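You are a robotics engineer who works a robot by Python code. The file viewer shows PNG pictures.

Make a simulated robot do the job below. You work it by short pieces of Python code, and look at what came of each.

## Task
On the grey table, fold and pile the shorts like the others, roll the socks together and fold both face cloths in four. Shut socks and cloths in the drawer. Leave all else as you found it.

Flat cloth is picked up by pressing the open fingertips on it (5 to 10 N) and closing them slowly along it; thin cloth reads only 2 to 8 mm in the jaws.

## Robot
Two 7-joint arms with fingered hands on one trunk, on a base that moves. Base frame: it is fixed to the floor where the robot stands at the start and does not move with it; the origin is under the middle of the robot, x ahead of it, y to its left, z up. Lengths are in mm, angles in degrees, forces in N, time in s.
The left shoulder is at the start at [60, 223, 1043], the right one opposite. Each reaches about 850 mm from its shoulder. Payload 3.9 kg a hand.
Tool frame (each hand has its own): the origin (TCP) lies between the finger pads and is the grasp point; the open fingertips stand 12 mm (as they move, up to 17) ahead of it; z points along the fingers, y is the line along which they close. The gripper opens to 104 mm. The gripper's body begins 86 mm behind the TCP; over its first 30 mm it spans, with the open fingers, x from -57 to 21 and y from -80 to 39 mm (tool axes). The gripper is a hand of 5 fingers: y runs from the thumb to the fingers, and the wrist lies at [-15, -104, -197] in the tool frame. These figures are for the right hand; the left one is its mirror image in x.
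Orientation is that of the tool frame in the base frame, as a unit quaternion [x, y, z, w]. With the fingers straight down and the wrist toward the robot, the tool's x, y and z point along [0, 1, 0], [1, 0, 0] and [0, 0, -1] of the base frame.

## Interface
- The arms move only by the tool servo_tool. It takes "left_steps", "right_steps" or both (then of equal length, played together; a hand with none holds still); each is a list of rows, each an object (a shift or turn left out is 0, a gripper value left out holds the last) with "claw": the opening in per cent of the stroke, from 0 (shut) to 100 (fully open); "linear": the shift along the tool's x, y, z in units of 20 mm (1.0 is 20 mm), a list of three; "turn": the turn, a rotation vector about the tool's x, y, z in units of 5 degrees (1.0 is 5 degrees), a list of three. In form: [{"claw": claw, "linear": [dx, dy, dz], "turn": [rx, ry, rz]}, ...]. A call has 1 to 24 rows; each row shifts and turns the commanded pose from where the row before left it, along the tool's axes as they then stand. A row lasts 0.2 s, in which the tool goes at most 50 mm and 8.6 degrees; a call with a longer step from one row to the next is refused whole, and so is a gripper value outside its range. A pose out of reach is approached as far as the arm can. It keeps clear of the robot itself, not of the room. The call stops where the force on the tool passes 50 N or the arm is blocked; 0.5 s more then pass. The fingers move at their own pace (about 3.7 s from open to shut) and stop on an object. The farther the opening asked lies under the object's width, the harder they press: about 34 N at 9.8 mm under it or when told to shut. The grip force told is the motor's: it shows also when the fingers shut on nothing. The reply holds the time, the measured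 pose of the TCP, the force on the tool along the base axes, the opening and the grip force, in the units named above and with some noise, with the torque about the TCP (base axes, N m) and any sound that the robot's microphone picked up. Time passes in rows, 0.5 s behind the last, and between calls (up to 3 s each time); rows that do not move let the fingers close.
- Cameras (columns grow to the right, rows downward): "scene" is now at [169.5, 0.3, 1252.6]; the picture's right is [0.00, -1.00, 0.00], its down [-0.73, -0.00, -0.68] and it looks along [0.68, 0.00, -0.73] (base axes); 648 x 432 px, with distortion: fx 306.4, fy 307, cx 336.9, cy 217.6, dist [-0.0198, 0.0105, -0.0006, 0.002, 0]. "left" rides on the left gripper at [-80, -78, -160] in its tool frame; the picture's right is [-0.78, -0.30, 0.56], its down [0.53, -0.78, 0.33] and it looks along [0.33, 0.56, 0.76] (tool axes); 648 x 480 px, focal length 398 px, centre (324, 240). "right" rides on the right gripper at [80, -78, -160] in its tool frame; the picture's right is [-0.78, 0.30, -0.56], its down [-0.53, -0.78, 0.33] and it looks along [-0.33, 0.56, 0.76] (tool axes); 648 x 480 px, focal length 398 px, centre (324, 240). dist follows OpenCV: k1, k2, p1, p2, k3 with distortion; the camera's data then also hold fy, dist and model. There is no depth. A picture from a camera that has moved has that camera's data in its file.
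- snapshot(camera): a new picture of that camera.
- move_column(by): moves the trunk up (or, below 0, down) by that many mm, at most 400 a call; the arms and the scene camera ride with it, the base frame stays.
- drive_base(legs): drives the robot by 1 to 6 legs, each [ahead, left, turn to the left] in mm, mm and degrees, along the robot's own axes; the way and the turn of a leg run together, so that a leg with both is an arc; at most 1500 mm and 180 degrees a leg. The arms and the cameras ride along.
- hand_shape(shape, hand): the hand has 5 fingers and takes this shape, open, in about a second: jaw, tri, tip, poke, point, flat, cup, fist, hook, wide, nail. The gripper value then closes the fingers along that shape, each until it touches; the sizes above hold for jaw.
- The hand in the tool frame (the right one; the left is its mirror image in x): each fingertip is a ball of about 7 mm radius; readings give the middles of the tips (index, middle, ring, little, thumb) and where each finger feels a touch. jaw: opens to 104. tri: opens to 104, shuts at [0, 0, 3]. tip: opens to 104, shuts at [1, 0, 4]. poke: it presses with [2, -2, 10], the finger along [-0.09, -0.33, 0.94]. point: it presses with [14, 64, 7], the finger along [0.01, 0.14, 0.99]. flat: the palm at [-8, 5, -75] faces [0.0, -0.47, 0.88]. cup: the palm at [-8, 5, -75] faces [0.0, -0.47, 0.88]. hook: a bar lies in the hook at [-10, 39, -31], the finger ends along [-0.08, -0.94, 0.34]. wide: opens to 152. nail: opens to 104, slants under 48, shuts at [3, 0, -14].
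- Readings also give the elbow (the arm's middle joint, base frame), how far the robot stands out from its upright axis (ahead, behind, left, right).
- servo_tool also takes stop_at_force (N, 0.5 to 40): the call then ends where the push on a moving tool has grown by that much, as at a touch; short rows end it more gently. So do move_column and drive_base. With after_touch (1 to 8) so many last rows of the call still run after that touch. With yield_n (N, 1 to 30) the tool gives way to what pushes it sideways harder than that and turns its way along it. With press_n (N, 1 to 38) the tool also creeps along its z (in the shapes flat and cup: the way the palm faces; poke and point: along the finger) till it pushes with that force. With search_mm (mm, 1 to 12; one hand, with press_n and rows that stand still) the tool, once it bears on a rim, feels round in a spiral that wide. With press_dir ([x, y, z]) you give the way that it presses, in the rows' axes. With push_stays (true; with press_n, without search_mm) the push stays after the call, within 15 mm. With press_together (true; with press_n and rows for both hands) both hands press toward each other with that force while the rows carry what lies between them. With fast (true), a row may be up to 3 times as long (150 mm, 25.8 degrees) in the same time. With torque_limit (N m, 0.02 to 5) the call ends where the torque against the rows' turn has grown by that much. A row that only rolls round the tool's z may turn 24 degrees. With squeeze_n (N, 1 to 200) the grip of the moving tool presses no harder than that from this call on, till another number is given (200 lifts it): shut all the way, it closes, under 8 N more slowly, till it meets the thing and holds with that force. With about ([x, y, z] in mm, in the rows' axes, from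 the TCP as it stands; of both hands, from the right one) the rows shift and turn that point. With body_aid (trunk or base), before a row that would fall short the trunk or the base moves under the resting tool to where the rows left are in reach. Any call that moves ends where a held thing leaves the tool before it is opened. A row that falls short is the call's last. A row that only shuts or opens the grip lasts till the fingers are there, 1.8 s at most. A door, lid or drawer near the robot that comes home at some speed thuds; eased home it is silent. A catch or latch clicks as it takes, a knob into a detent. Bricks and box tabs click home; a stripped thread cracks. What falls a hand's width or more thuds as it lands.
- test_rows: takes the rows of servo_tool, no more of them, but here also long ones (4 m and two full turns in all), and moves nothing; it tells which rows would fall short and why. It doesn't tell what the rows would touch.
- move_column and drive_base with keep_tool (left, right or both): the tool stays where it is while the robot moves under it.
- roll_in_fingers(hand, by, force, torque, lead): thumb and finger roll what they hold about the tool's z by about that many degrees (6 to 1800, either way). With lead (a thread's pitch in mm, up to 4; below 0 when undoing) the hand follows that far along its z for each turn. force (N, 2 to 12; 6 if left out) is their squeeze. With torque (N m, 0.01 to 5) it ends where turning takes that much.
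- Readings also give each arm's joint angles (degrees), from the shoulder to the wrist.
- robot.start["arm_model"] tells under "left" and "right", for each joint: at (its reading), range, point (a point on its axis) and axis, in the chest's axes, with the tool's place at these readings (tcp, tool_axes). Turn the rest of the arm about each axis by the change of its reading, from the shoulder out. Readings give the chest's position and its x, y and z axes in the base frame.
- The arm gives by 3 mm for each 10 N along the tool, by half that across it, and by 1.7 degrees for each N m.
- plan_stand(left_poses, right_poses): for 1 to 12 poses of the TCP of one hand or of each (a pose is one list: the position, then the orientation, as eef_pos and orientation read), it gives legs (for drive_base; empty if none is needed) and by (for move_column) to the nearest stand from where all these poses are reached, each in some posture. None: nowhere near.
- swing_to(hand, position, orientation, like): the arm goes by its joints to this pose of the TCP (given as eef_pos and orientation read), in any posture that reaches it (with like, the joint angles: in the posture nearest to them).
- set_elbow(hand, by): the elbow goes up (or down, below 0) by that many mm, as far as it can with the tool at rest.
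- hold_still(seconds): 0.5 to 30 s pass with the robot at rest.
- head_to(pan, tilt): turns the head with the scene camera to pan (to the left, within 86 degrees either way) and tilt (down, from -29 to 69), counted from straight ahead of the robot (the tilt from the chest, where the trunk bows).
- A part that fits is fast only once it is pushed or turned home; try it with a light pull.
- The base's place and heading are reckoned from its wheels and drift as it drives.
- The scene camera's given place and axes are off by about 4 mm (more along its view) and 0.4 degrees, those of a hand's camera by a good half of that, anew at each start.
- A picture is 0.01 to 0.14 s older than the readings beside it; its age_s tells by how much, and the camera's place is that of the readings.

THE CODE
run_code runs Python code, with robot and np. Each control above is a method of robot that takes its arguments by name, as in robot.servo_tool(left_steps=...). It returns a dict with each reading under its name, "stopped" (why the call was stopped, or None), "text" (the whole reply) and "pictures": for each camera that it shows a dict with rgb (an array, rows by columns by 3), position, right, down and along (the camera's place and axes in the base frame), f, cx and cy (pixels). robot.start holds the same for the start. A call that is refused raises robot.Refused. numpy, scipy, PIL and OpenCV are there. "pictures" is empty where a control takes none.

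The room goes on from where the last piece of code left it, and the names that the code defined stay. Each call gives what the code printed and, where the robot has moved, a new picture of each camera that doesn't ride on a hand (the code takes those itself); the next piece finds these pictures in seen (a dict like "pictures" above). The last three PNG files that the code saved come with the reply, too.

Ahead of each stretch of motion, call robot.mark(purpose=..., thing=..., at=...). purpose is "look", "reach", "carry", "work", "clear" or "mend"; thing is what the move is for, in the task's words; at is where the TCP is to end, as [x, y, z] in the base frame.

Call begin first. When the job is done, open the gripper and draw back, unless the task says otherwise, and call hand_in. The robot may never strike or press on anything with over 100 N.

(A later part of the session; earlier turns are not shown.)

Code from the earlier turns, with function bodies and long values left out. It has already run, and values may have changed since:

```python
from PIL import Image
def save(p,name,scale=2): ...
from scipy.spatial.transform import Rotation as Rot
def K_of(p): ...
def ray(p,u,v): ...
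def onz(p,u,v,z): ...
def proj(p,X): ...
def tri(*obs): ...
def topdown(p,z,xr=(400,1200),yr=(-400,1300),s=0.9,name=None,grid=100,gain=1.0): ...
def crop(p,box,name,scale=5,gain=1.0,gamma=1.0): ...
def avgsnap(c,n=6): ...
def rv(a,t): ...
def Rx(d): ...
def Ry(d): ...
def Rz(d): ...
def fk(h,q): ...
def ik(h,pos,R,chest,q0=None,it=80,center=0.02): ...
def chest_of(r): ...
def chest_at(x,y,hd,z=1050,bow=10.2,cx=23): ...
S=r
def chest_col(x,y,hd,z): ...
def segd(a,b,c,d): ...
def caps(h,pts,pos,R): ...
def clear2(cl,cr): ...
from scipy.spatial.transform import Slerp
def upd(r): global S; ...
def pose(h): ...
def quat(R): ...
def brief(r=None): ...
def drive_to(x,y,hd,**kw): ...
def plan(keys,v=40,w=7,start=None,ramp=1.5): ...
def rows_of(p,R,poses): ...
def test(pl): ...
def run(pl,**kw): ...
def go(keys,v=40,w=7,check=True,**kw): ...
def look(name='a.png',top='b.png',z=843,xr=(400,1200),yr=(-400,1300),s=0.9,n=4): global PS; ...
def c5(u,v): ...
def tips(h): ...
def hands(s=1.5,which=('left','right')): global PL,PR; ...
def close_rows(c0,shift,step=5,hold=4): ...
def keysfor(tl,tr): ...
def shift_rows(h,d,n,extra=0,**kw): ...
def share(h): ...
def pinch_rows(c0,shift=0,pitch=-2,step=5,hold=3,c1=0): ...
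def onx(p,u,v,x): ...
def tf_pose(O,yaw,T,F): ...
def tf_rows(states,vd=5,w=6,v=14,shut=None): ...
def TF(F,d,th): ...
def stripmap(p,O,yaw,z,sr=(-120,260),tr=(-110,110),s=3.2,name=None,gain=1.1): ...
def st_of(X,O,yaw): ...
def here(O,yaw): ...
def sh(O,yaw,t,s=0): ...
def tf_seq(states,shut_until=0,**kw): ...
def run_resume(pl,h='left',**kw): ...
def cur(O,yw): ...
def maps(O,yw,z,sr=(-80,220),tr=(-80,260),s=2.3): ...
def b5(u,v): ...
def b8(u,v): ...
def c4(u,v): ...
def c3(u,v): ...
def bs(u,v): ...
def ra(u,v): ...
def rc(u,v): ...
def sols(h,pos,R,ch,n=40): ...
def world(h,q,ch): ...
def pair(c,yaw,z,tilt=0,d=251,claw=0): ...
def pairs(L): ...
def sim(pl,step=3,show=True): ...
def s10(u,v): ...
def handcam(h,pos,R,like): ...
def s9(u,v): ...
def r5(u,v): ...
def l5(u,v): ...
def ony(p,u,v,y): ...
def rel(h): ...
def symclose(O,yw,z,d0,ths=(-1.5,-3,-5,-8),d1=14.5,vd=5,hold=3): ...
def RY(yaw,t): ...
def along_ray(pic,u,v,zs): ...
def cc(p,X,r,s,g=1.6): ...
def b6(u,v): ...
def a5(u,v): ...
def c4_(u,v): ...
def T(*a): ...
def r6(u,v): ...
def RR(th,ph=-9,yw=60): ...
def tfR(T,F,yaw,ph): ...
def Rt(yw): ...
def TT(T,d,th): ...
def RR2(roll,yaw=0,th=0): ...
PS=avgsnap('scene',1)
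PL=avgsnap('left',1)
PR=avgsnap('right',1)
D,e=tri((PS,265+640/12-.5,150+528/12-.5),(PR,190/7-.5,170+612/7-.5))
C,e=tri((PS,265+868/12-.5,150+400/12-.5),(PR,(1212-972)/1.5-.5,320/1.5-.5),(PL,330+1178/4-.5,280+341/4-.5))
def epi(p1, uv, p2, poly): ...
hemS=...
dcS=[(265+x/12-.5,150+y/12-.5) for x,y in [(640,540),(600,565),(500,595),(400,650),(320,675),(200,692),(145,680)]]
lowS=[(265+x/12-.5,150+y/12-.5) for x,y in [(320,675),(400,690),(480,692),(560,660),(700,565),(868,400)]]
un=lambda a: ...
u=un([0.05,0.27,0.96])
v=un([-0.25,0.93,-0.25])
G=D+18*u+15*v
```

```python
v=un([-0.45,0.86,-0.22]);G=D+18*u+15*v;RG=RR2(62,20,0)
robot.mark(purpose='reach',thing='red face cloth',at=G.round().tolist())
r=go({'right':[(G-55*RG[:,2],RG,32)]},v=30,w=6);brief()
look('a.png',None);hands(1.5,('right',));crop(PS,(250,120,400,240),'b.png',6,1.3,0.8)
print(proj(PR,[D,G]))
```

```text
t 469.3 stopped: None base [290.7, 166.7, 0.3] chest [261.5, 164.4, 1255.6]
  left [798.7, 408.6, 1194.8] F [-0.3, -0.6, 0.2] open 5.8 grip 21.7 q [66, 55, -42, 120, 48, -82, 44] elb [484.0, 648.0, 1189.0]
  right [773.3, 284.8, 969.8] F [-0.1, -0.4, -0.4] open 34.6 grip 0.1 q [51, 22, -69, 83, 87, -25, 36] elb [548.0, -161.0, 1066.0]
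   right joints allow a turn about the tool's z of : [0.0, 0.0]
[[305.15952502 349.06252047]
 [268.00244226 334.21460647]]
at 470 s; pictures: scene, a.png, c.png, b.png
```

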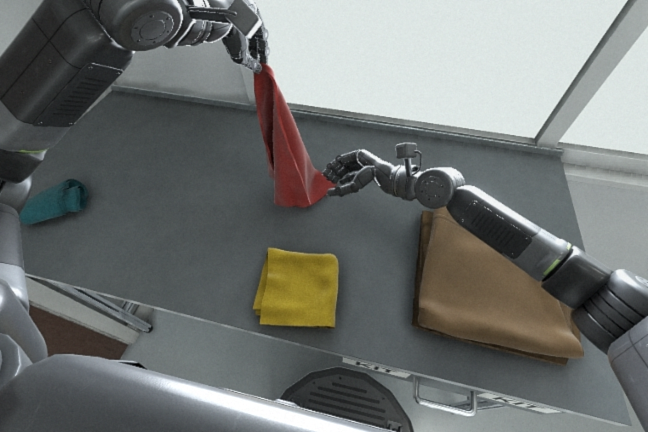

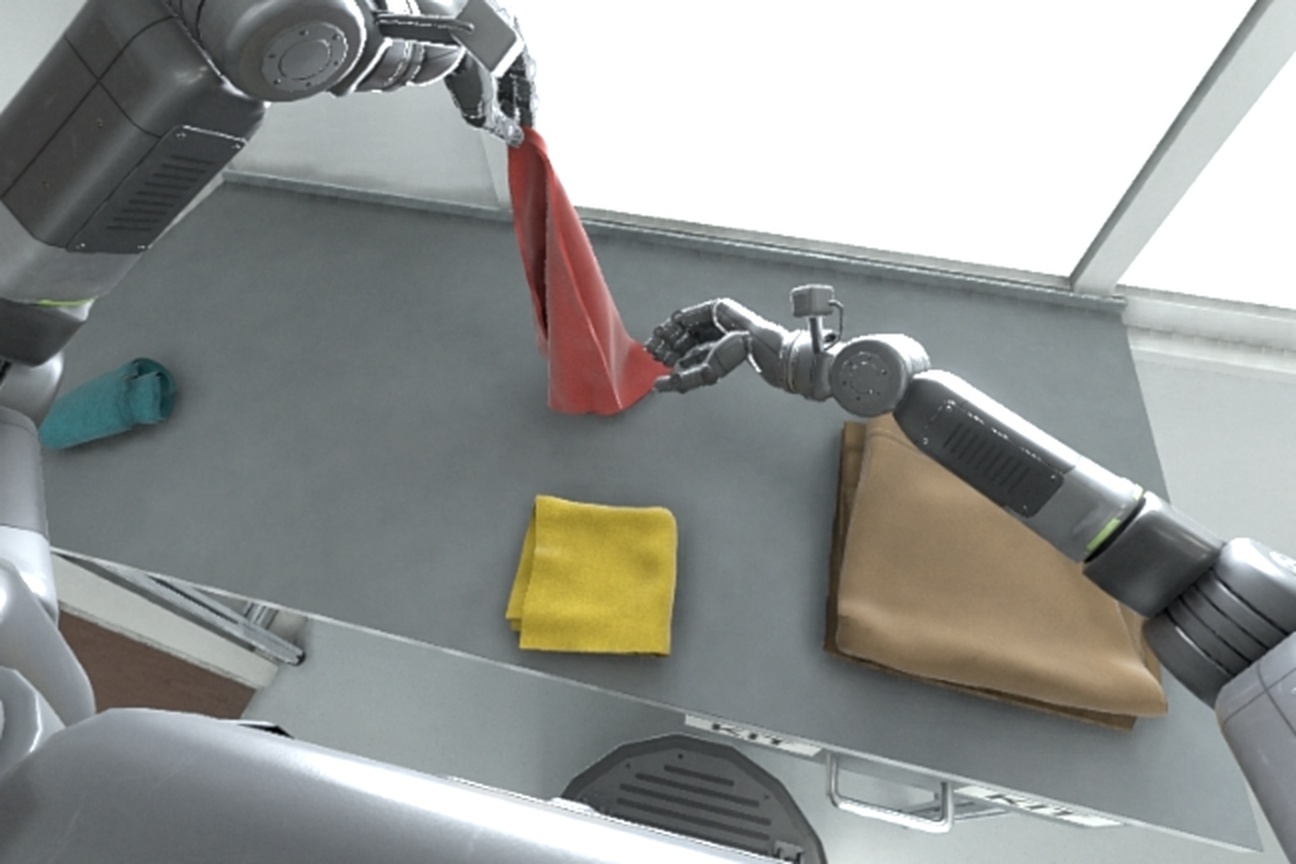

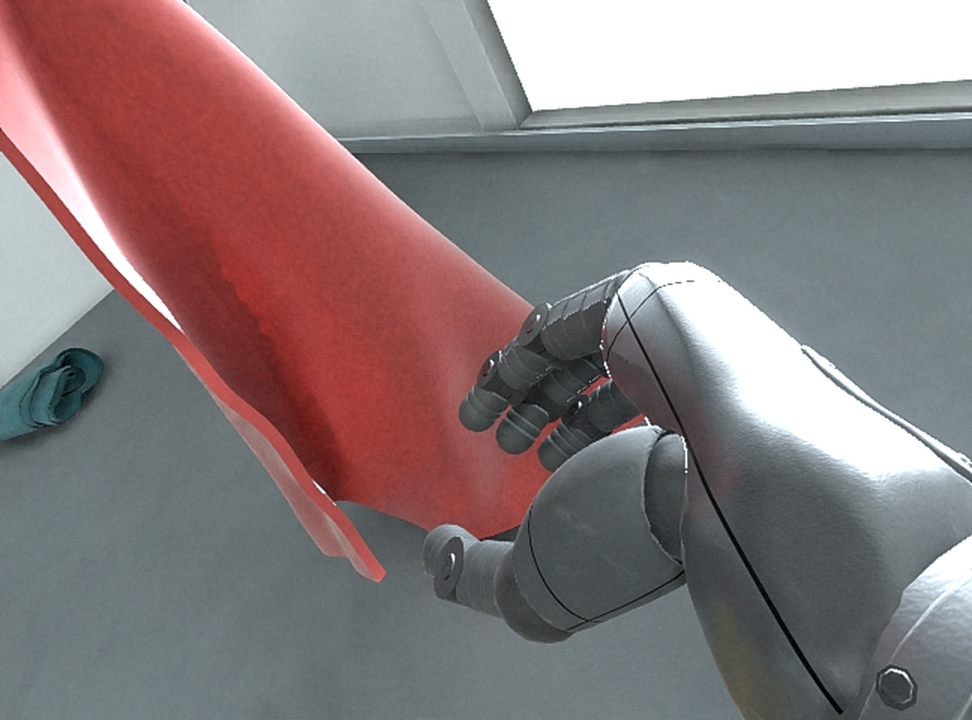

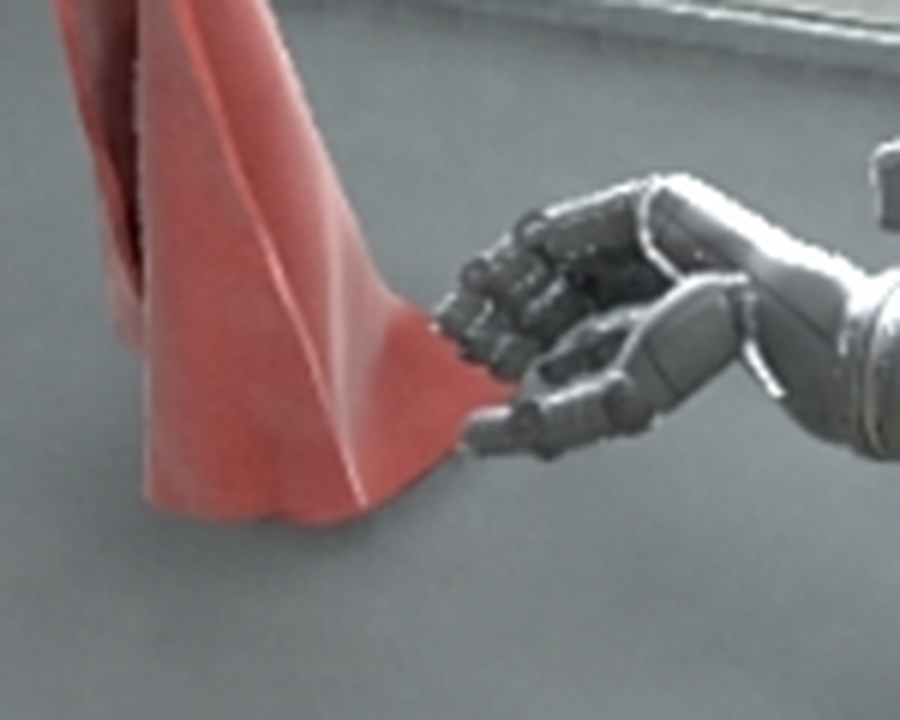

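```python
print([j['range'] for j in robot.start['arm_model']['right']['joints']] if 'joints' in robot.start['arm_model']['right'] else robot.start['arm_model']['right'])
ims=[];obs=[]
for i in range(8):
    r=robot.snapshot(camera='right');p=r['pictures']['right'];obs.append(p)
    ims.append(crop(p,(150,240,400,440),'_t.jpg',1.9,1.3,0.85));print(r.get('t'),end=' ')
im=Image.new('RGB',(ims[0].width*4,ims[0].height*2))
for i,a in enumerate(ims): im.paste(a,((i%4)*a.width,(i//4)*a.height))
im.save('c.png')
```

```text
{'at': [99.41, 50.02, -69.01, 127.98, -114.17, 96.85, -107.94], 'range': [[-66.0, 170.0], [-23.0, 147.0], [-147.0, 147.0], [2.0, 144.0], [-164.0, 164.0], [-115.0, 115.0], [-172.0, 172.0]], 'point': [[38.0, -153.8, 0.3], [38.0, -223.3, 0.3], [100.3, -298.6, 10.7], [258.6, -462.3, 44.5], [288.1, -375.6, 81.6], [312.7, -181.5, 144.7], [353.1, -181.4, 107.4]], 'axis': [[0.0, -1.0, -0.0002], [0.1653, 0.0003, -0.9862], [0.6338, -0.7662, 0.106], [-0.425, -0.2304, 0.8754], [0.1195, 0.9443, 0.3065], [-0.6447, 0.3086, -0.6994], [0.7354, 0.0006, -0.6776]], 'slides': [False, False, False, False, False, False, False], 'tcp': [450.8, -166.3, -30.6], 'tool_axes': [[0.0, 1.0, 0.0008], [0.9837, -0.0002, 0.1796], [0.1796, 0.0008, -0.9837]]}
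None None None None None None None None
at 470 s; pictures: c.png
```

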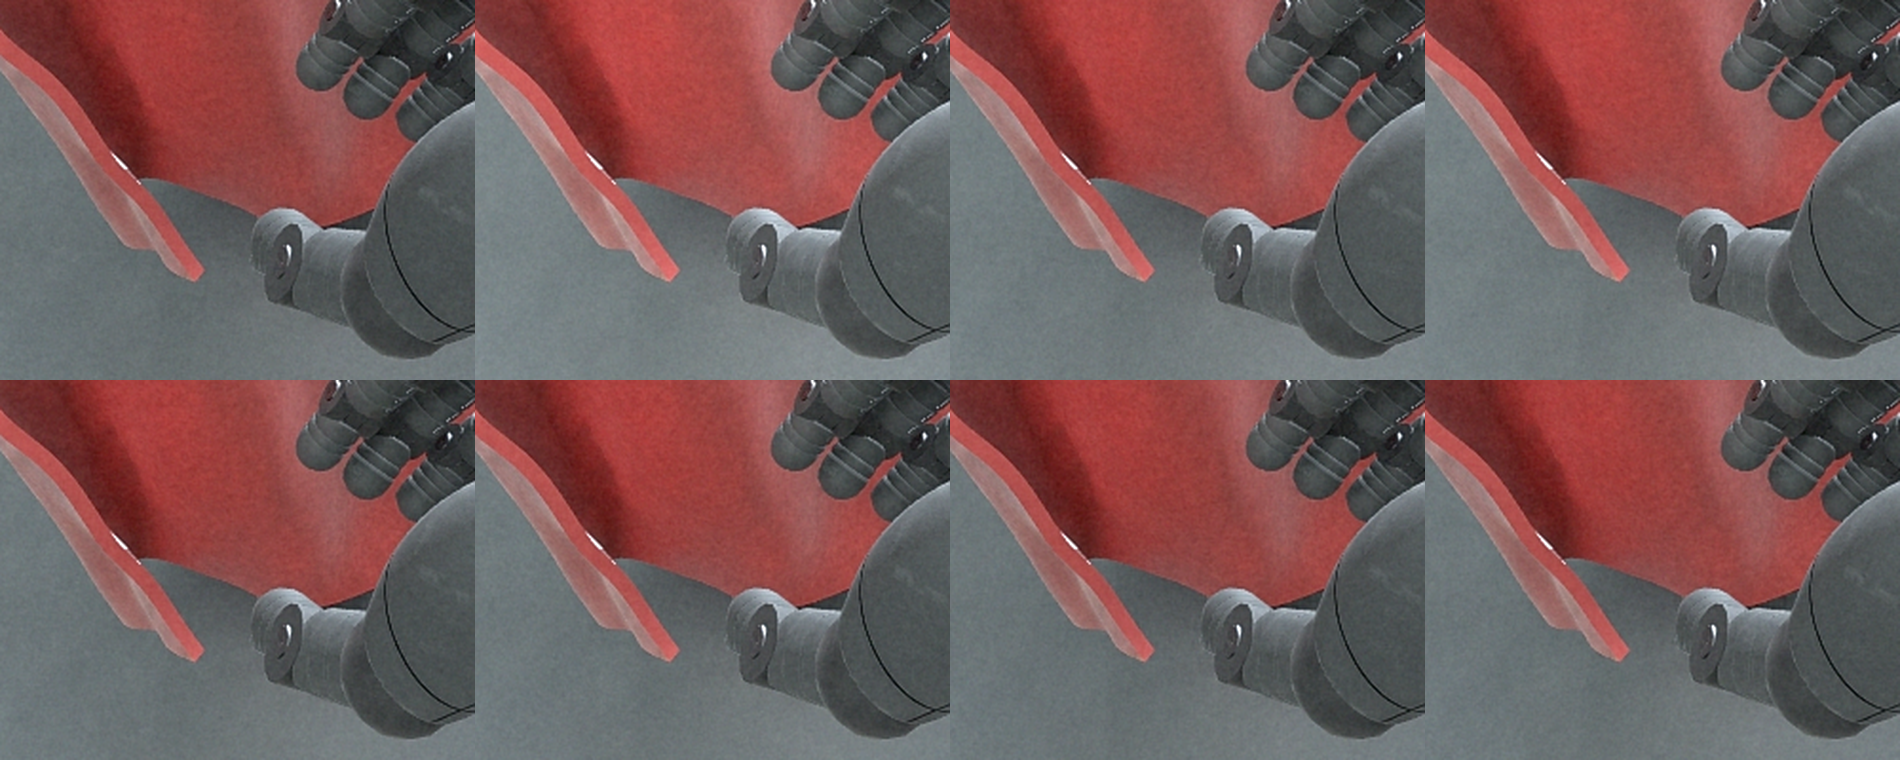

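```python
ims=[];obs=[]
for i in range(8):
    r=upd(robot.hold_still(seconds=0.5));p=robot.snapshot(camera='right')['pictures']['right'];q=robot.snapshot(camera='scene')['pictures']['scene'];obs.append((p,q))
    ims.append(crop(p,(150,240,400,440),'_t.jpg',1.9,1.3,0.85));print(r.get('t'),end=' ')
im=Image.new('RGB',(ims[0].width*4,ims[0].height*2))
for i,a in enumerate(ims): im.paste(a,((i%4)*a.width,(i//4)*a.height))
im.save('c.png')
```

```text
470.1 471.4 471.9 473.1 473.7 474.7 475.2 475.8
at 476 s; pictures: scene, c.png
```

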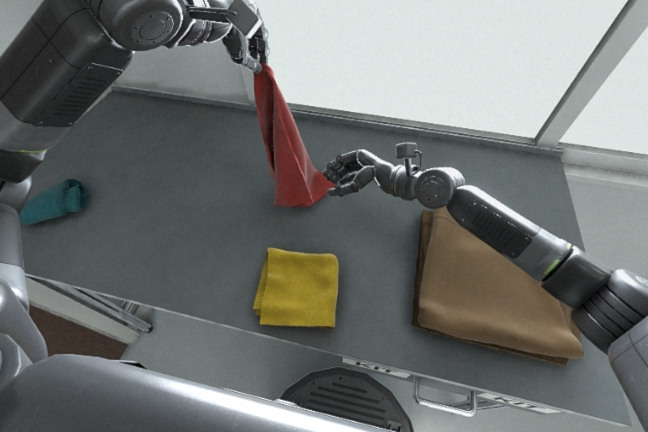

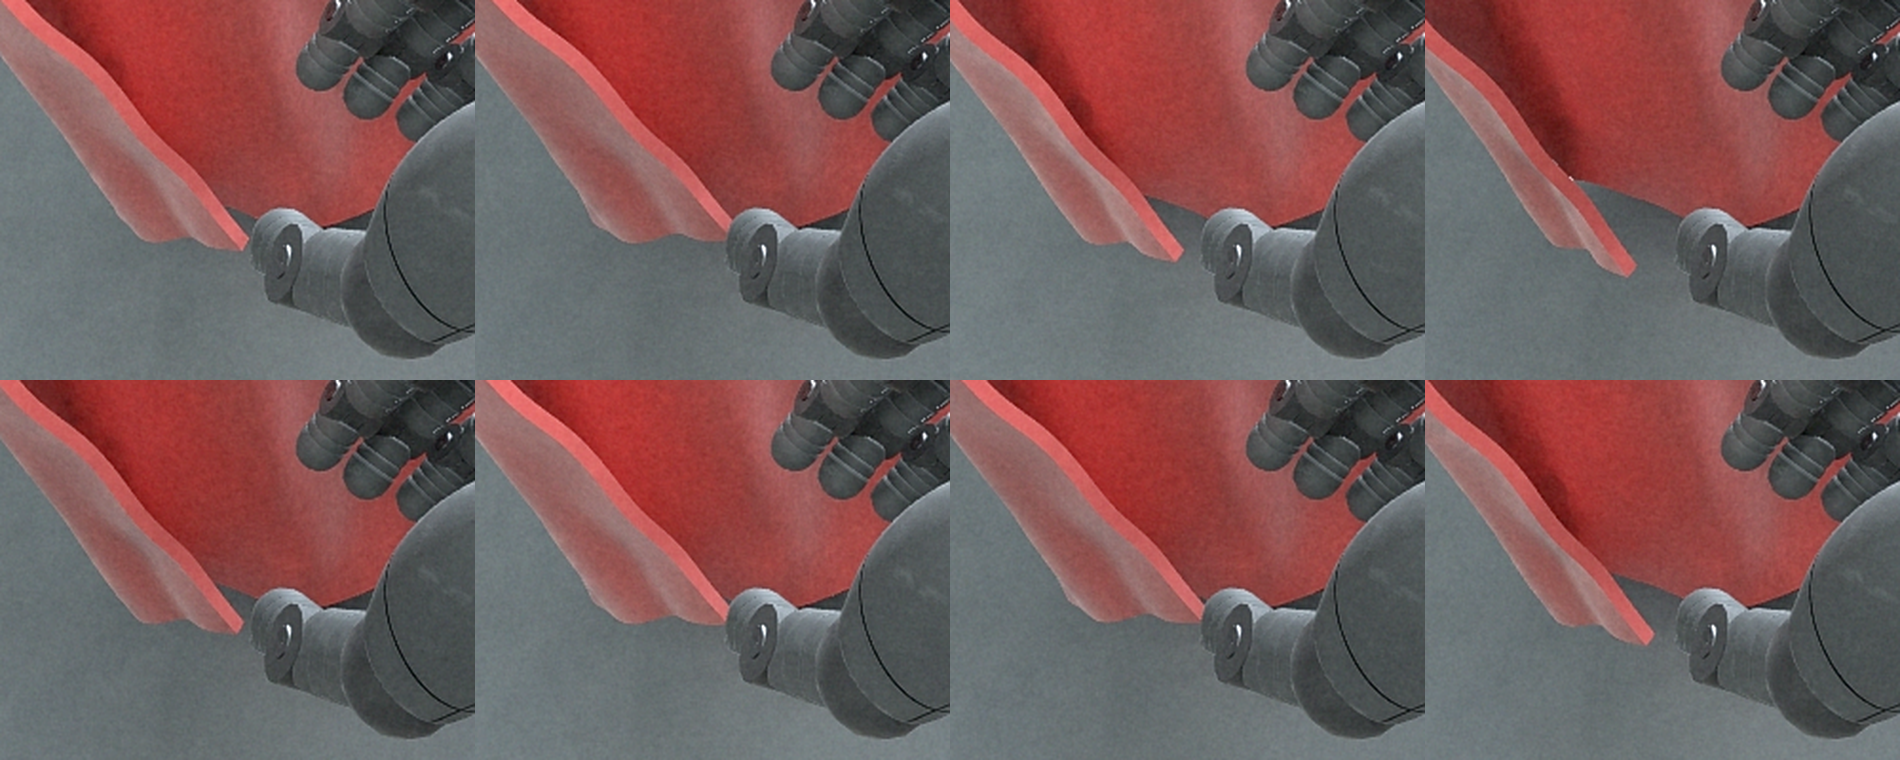

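```python
D2,e=tri((PS,250+366/6-.5,120+503/6-.5),(PR,380/1.5-.5,577/1.5-.5));print(D2,e,D)
p,R=pose('right')
for X in (D,D2): print((R.T@(X-p)).round(1))
print(S['text'])
```

```text
[729.6 320.1 937.3] [0.7, 0.7] [762.4 311.1 929.4]
[-22.2  -1.6  44.2]
[ -5.9 -29.3  57.7]
t: 475.8
left_eef_pos: [798.7, 408.6, 1194.6]
left_orientation: [0.727, 0.664, 0.118, 0.126]
left_force: [-0.4, -0.7, 0.2]
left_mean force: [-0.39, -0.52, 0.28]
left_moment: [0.07, 0.02, 0.08]
left_opening: 5.8
left_finger_force: 22.3
left_shape: jaw
left_fingertips: [[-6.8, 12.1, 4.0], [10.0, 11.2, 3.2], [28.2, 5.7, 0.7], [42.8, 6.4, -11.8], [-0.8, -4.1, 1.4]]
left_joint angles: [66.2, 55.2, -41.6, 120.0, 48.5, -82.1, 44.3]
left_elbow: [484.0, 648.0, 1189.0]
right_eef_pos: [773.3, 284.6, 969.7]
right_orientation: [0.491, 0.702, 0.299, -0.42]
right_force: [0.6, -0.3, -0.6]
right_mean force: [0.31, -0.15, -0.48]
right_moment: [0.11, 0.02, 0.07]
right_opening: 34.6
right_finger_force: 0.1
right_shape: jaw
right_fingertips: [[5.1, 23.0, 3.7], [-11.0, 24.3, 3.7], [-28.3, 23.8, 0.0], [-43.5, 25.4, -11.9], [-0.2, -25.0, 2.6]]
right_joint angles: [51.2, 21.5, -69.3, 82.7, 86.7, -24.9, 36.4]
right_elbow: [548.0, -161.0, 1066.0]
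trunk travel left (down, up): [-370.0, 22.0]
robot x, y, heading: [290.7, 166.7, 0.3]
stands out: [560.0, 320.0, 560.0, 400.0]
chest position: [261.4, 164.3, 1255.6]
chest axes: [[1.0, 0.0052, -0.0039], [-0.0052, 1.0, -0.0011], [0.0039, 0.0012, 1.0]]
head pan, tilt: [12.0, 55.0]
at 476 s; pictures: none, as the robot has not moved
```

```python
p,R=pose('right');G=p+R@[7,-15,66]
robot.mark(purpose='reach',thing='red face cloth',at=G.round().tolist())
pl=plan({'right':[(p+R@[5,-13,22],R,58),(G,R,58)]},v=[9,15],w=6)
pl['right']+= [(G,R,0)]*3
r=run(pl,squeeze_n=22);brief()
look(None,None);hands(1.5,('right',));crop(PS,(250,120,400,240),'b.png',6,1.3,0.8);print(S['right_fingertips'])
```

```text
t 481.4 stopped: None base [290.7, 166.7, 0.3] chest [261.3, 164.6, 1255.6]
  left [798.7, 408.6, 1194.6] F [-0.5, -0.4, 0.3] open 5.8 grip 22.0 q [66, 55, -42, 120, 48, -82, 44] elb [484.0, 648.0, 1189.0]
  right [738.2, 337.1, 945.6] F [0.4, -0.3, 0.3] open 0.0 grip 22.3 q [48, 16, -72, 83, 69, -22, 51] elb [542.0, -129.0, 1044.0]
   left_mean force : [-0.44, -0.47, 0.28]
   right_mean force : [0.37, -0.22, 0.05]
   right joints allow a turn about the tool's z of : [130.0, 0.0]
[[6.6, 3.1, 4.3], [-12.2, 2.2, 4.9], [-27.8, -0.4, 0.5], [-42.2, 1.0, -12.2], [0.4, -11.2, 4.1]]
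at 481 s; pictures: scene, c.png, b.png
```

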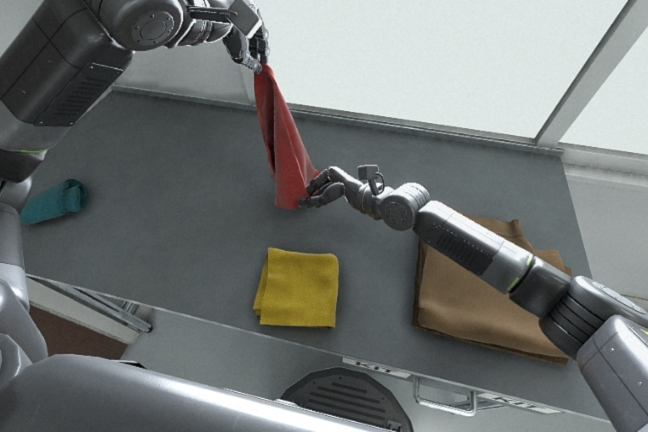

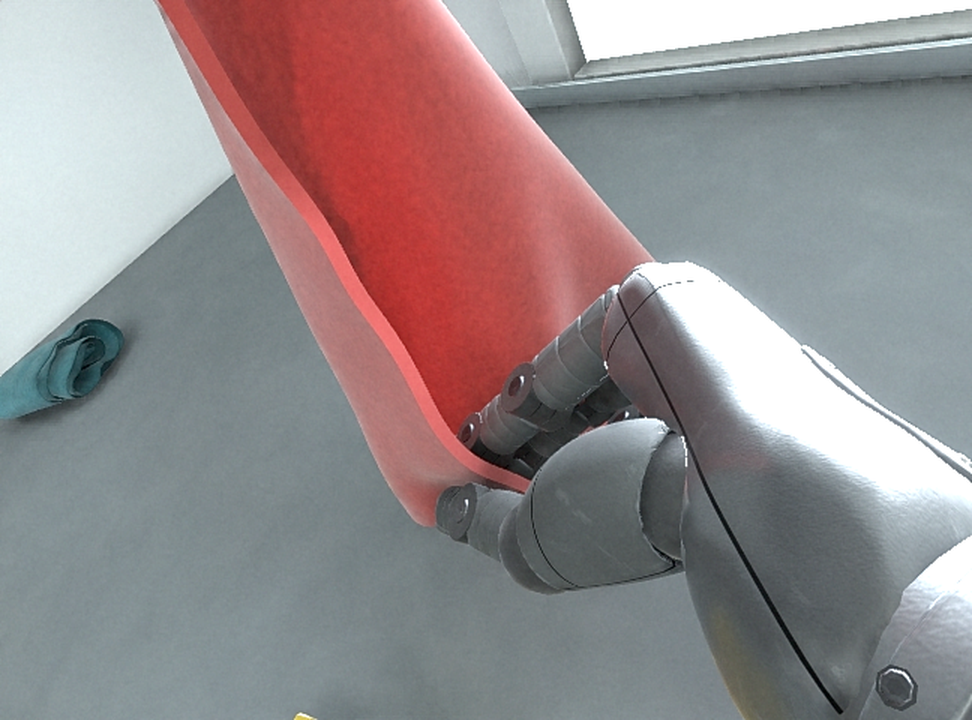

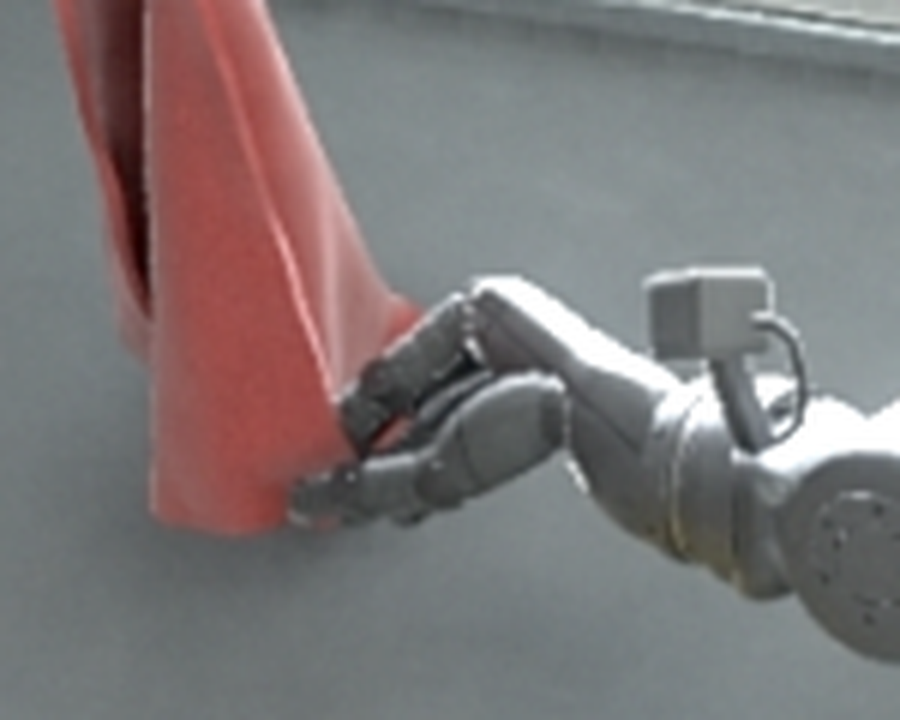

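```python
pL,RL=pose('left');pR,RR_=pose('right')
def lev(xe,tilt,ze=1170,yl=435,d=259):
    KL=[];KR=[];e0=un(pR-pL);e1=np.array([0,-1,0.]);om=np.arccos(e0@e1)
    sl=Slerp([0,1],Rot.from_matrix([RL,RY(0,tilt)]));sr=Slerp([0,1],Rot.from_matrix([RR_,RY(0,tilt)]))
    for f in (0.2,0.4,0.6,0.8,1):
        e=(np.sin((1-f)*om)*e0+np.sin(f*om)*e1)/np.sin(om);a=pL+(np.array([xe,yl,ze])-pL)*f
        dd=d if f==1 else d-6
        KL.append((a,sl(f).as_matrix(),0));KR.append((a+e*dd,sr(f).as_matrix(),0))
    return plan({'left':KL,'right':KR},v=22,w=5,ramp=3)
for xe,tilt in [(740,-20),(730,-12)]:
    pl=lev(xe,tilt);print(len(pl['left']),test(pl));sim(pl,6)
```

```text
18 every row is in reach
0 l e0 q[67, 55, -42, 120, 49, -82, 44] elb[483, 650, 1190] wr[635, 438, 1344] | r e0 q[48, 16, -71, 84, 67, -23, 52] elb[541, -129, 1044] wr[699, 129, 1028] gap 167
6 l e0 q[67, 61, -45, 125, 49, -80, 49] elb[461, 667, 1200] wr[613, 442, 1336] | r e0 q[49, 25, -63, 111, 33, -57, 77] elb[535, -180, 1061] wr[643, 92, 1140] gap 141
12 l e0 q[67, 66, -47, 130, 49, -79, 55] elb[436, 682, 1209] wr[588, 447, 1326] | r e0 q[68, 22, -66, 122, 29, -94, 82] elb[591, -163, 1146] wr[593, 118, 1260] gap 75
17 l e0 q[67, 69, -49, 133, 49, -79, 57] elb[420, 690, 1216] wr[574, 450, 1320] | r e0 q[88, 16, -75, 119, 36, -108, 86] elb[621, -130, 1249] wr[574, 161, 1320] gap 35
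17 every row is in reach
0 l e0 q[67, 55, -42, 120, 49, -82, 44] elb[484, 650, 1190] wr[635, 438, 1345] | r e0 q[48, 16, -71, 84, 67, -23, 52] elb[541, -129, 1044] wr[699, 129, 1028] gap 166
6 l e0 q[69, 60, -46, 123, 52, -83, 49] elb[465, 665, 1204] wr[616, 442, 1344] | r e0 q[52, 26, -64, 111, 37, -59, 78] elb[544, -183, 1074] wr[645, 91, 1153] gap 139
12 l e0 q[71, 65, -49, 128, 56, -84, 53] elb[444, 679, 1218] wr[595, 448, 1342] | r e0 q[76, 21, -69, 119, 40, -97, 84] elb[606, -158, 1187] wr[599, 126, 1291] gap 65
16 l e0 q[73, 67, -51, 129, 58, -84, 55] elb[434, 685, 1226] wr[587, 450, 1341] | r e0 q[93, 17, -77, 115, 49, -105, 88] elb[619, -134, 1279] wr[587, 161, 1341] gap 35
at 481 s; pictures: scene
```

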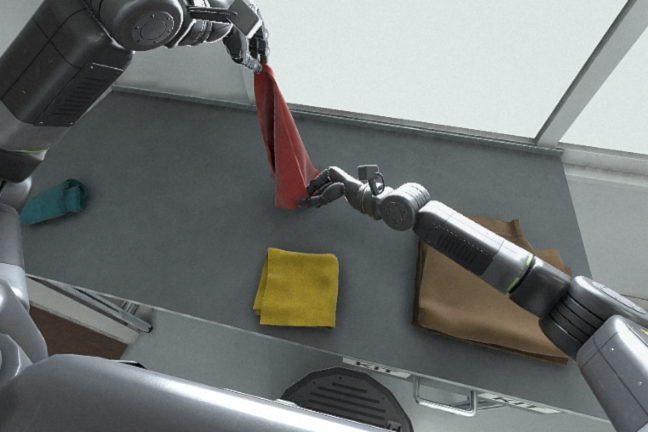

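```python
pl=lev(745,-20,1166)
robot.mark(purpose='work',thing='red face cloth',at=[745,176,1166])
r=run(pl);brief()
look('a.png',None);hands(1.5)
```

```text
t 485.5 stopped: None base [290.7, 166.7, 0.3] chest [260.9, 164.6, 1257.1]
  left [744.9, 434.6, 1165.7] F [-0.3, -0.7, 0.9] open 5.8 grip 21.8 q [57, 66, -39, 132, 46, -81, 54] elb [428.0, 681.0, 1192.0]
  right [746.0, 176.0, 1165.5] F [0.1, -0.1, -0.4] open 0.0 grip 22.5 q [81, 15, -70, 118, 29, -110, 79] elb [619.0, -123.0, 1212.0]
   left joints allow a turn about the tool's z of : [230.0, -100.0]
   right joints allow a turn about the tool's z of : [80.0, -250.0]
at 487 s; pictures: scene, a.png, c.png
```

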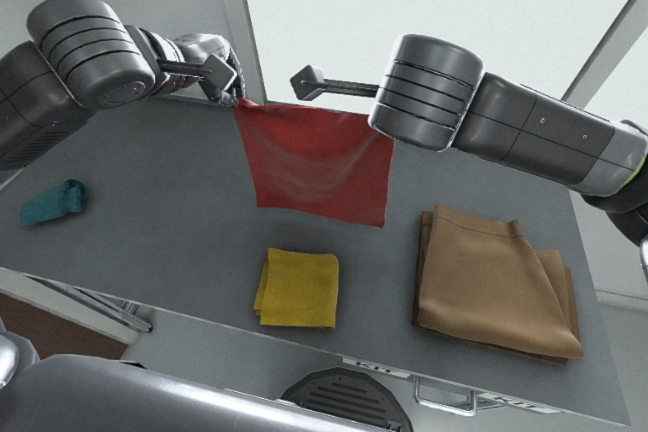

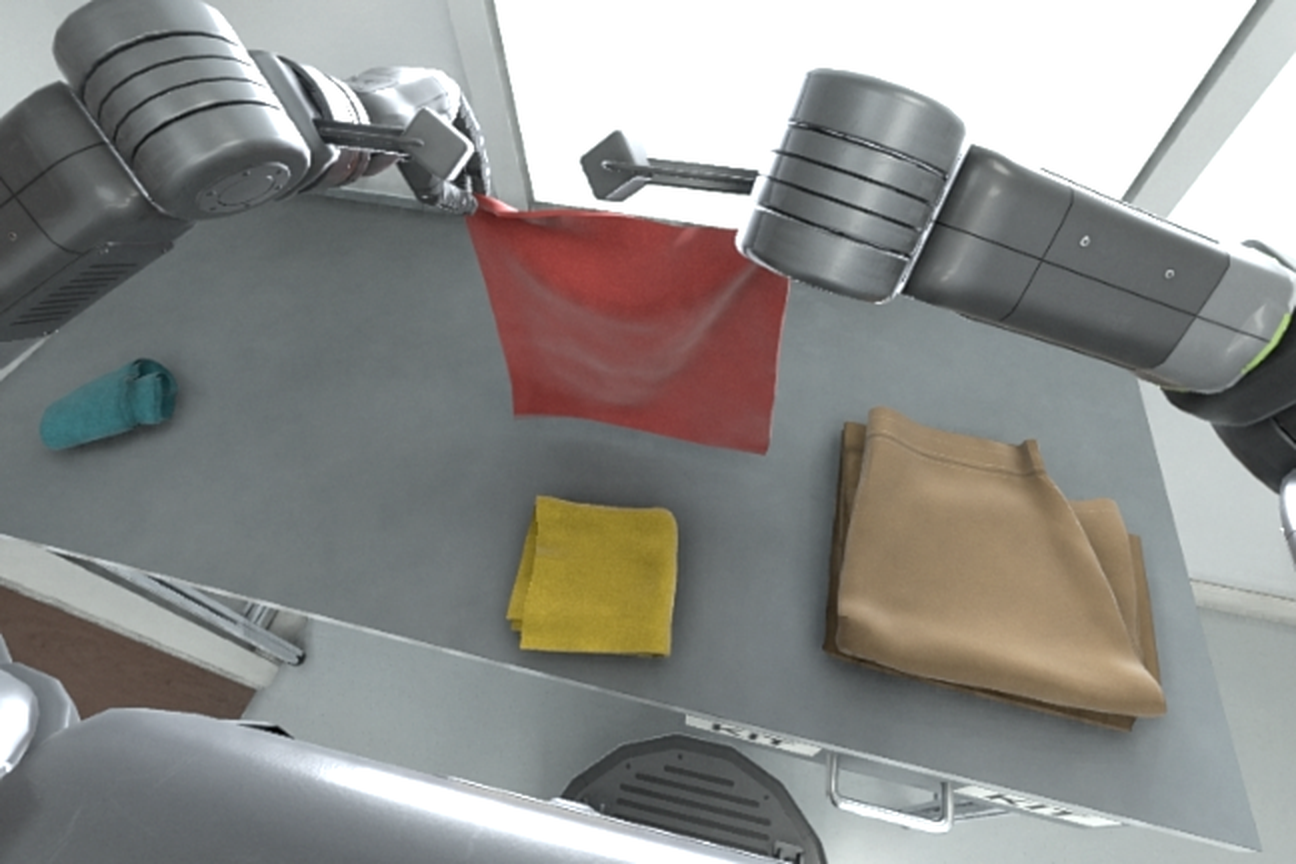

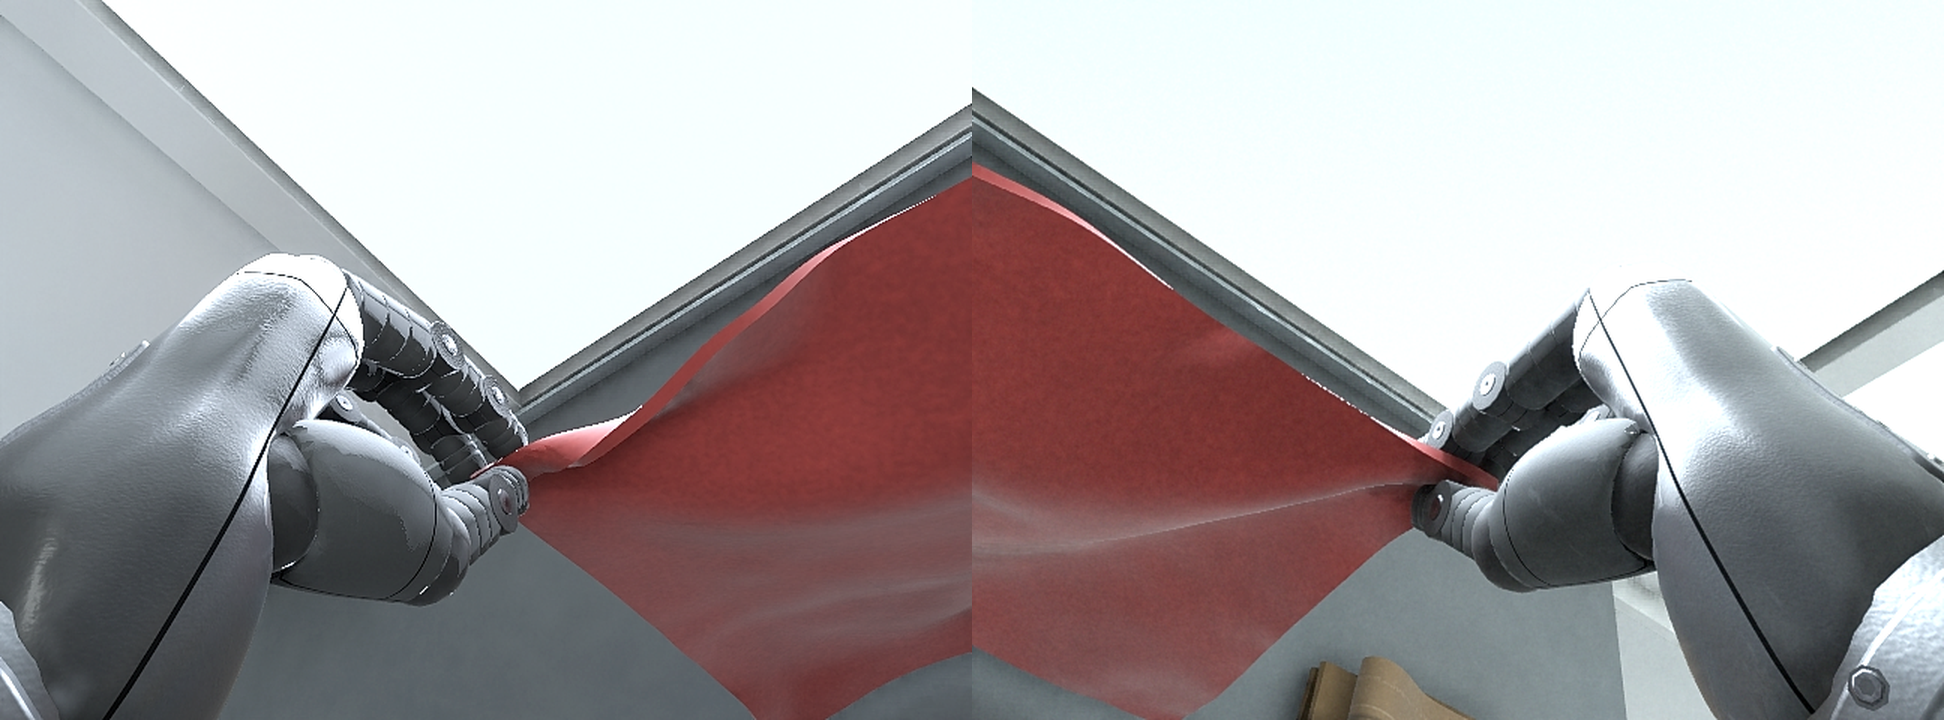

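```python
print(onx(PS,515/2,414/2,750).round(),onx(PS,768/2,454/2,750).round())
K=pairs([((762,305.5),0,1140,-20,260),((800,305.5),0,1110,-20,260),((890,305.5),0,1000,-20,261)])
robot.mark(purpose='work',thing='red face cloth',at=[890,175,1000])
r=go(K,v=[14,16,18],w=5);brief()
look('a.png','b.png',855,(600,1050),(50,550),2);hands(1.5)
```

```text
[750. 466. 856.] [750. 157. 868.]
t 490.7 stopped: None base [290.7, 166.7, 0.3] chest [261.9, 164.5, 1255.6]
  left [890.3, 437.4, 1000.5] F [-0.5, -0.8, 1.1] open 5.8 grip 22.2 q [48, 48, -50, 99, 25, -56, 48] elb [475.0, 622.0, 1112.0]
  right [889.5, 175.8, 1000.0] F [0.0, -0.1, -0.2] open 0.0 grip 22.0 q [69, 14, -80, 87, 14, -75, 77] elb [603.0, -120.0, 1143.0]
   left joints allow a turn about the tool's z of : [180.0, -100.0]
   right joints allow a turn about the tool's z of : [100.0, -60.0]
at 491 s; pictures: scene, a.png, b.png, c.png
```

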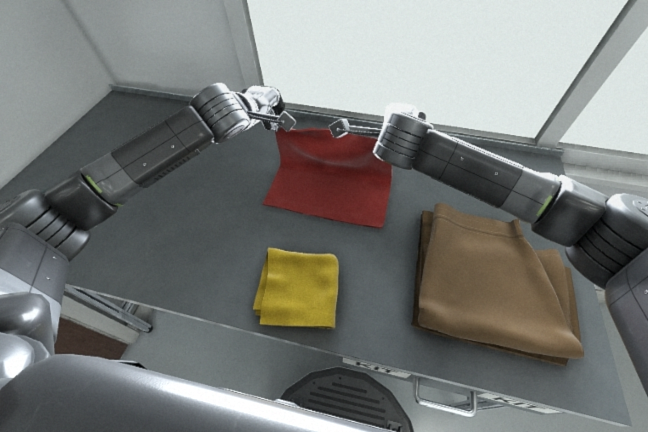

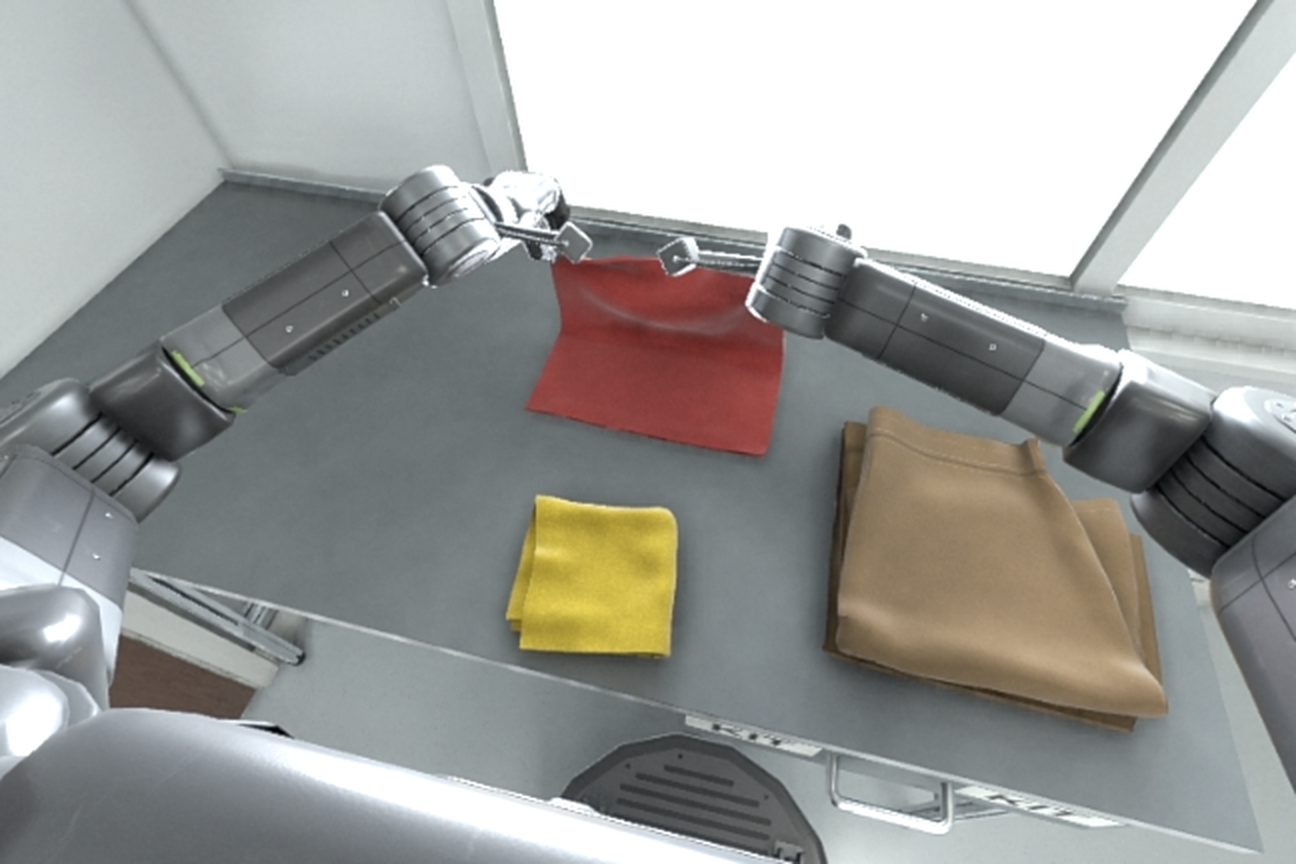

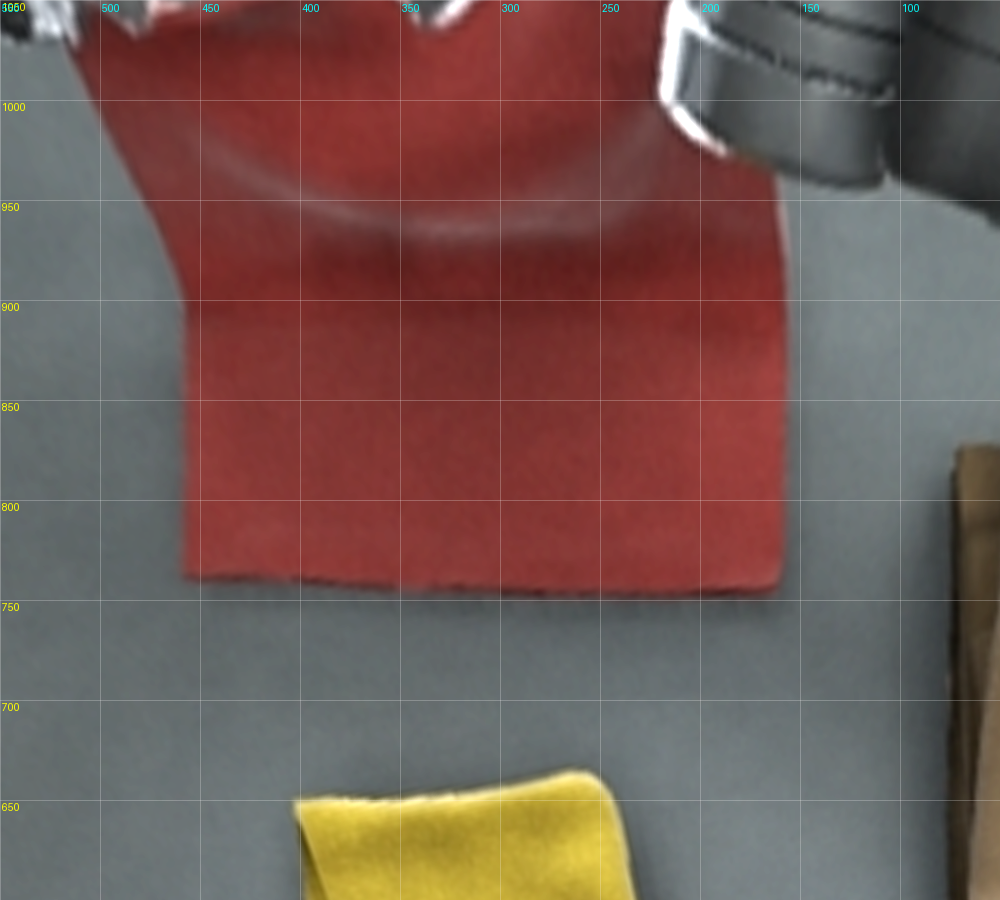

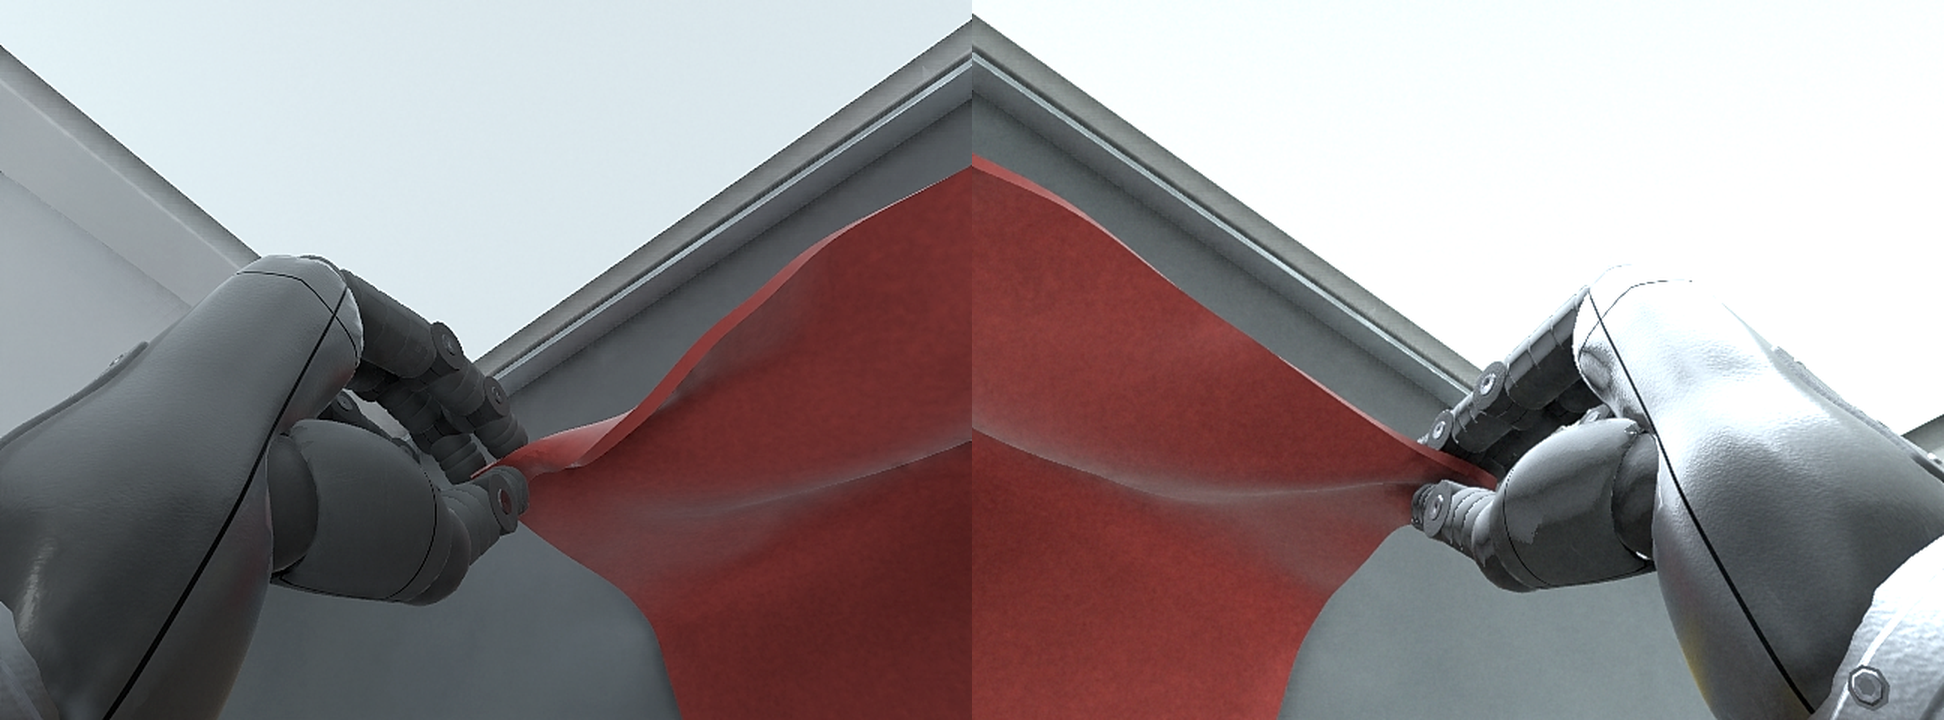

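```python
K=pairs([((855,306.5),0,984,-22,262),((815,307),0,945,-26,263),((795,307),0,903,-30,264)])
robot.mark(purpose='work',thing='red face cloth',at=[795,175,903])
r=go(K,v=[16,16,14],w=5);brief()
look('a.png','b.png',855,(600,1050),(50,550),2);hands(1.5)
```

```text
t 493.6 stopped: None base [290.7, 166.7, 0.3] chest [260.7, 164.5, 1254.8]
  left [794.7, 439.0, 904.3] F [-0.5, -0.5, 1.1] open 5.8 grip 21.7 q [19, 54, -45, 111, -12, -45, 74] elb [375.0, 645.0, 1068.0]
  right [794.2, 174.8, 903.2] F [0.4, -0.3, -0.5] open 0.0 grip 22.0 q [55, 17, -92, 99, -12, -82, 94] elb [561.0, -138.0, 1072.0]
   left joints allow a turn about the tool's z of : [50.0, -160.0]
   right joints allow a turn about the tool's z of : [90.0, -110.0]
at 494 s; pictures: scene, a.png, b.png, c.png
```

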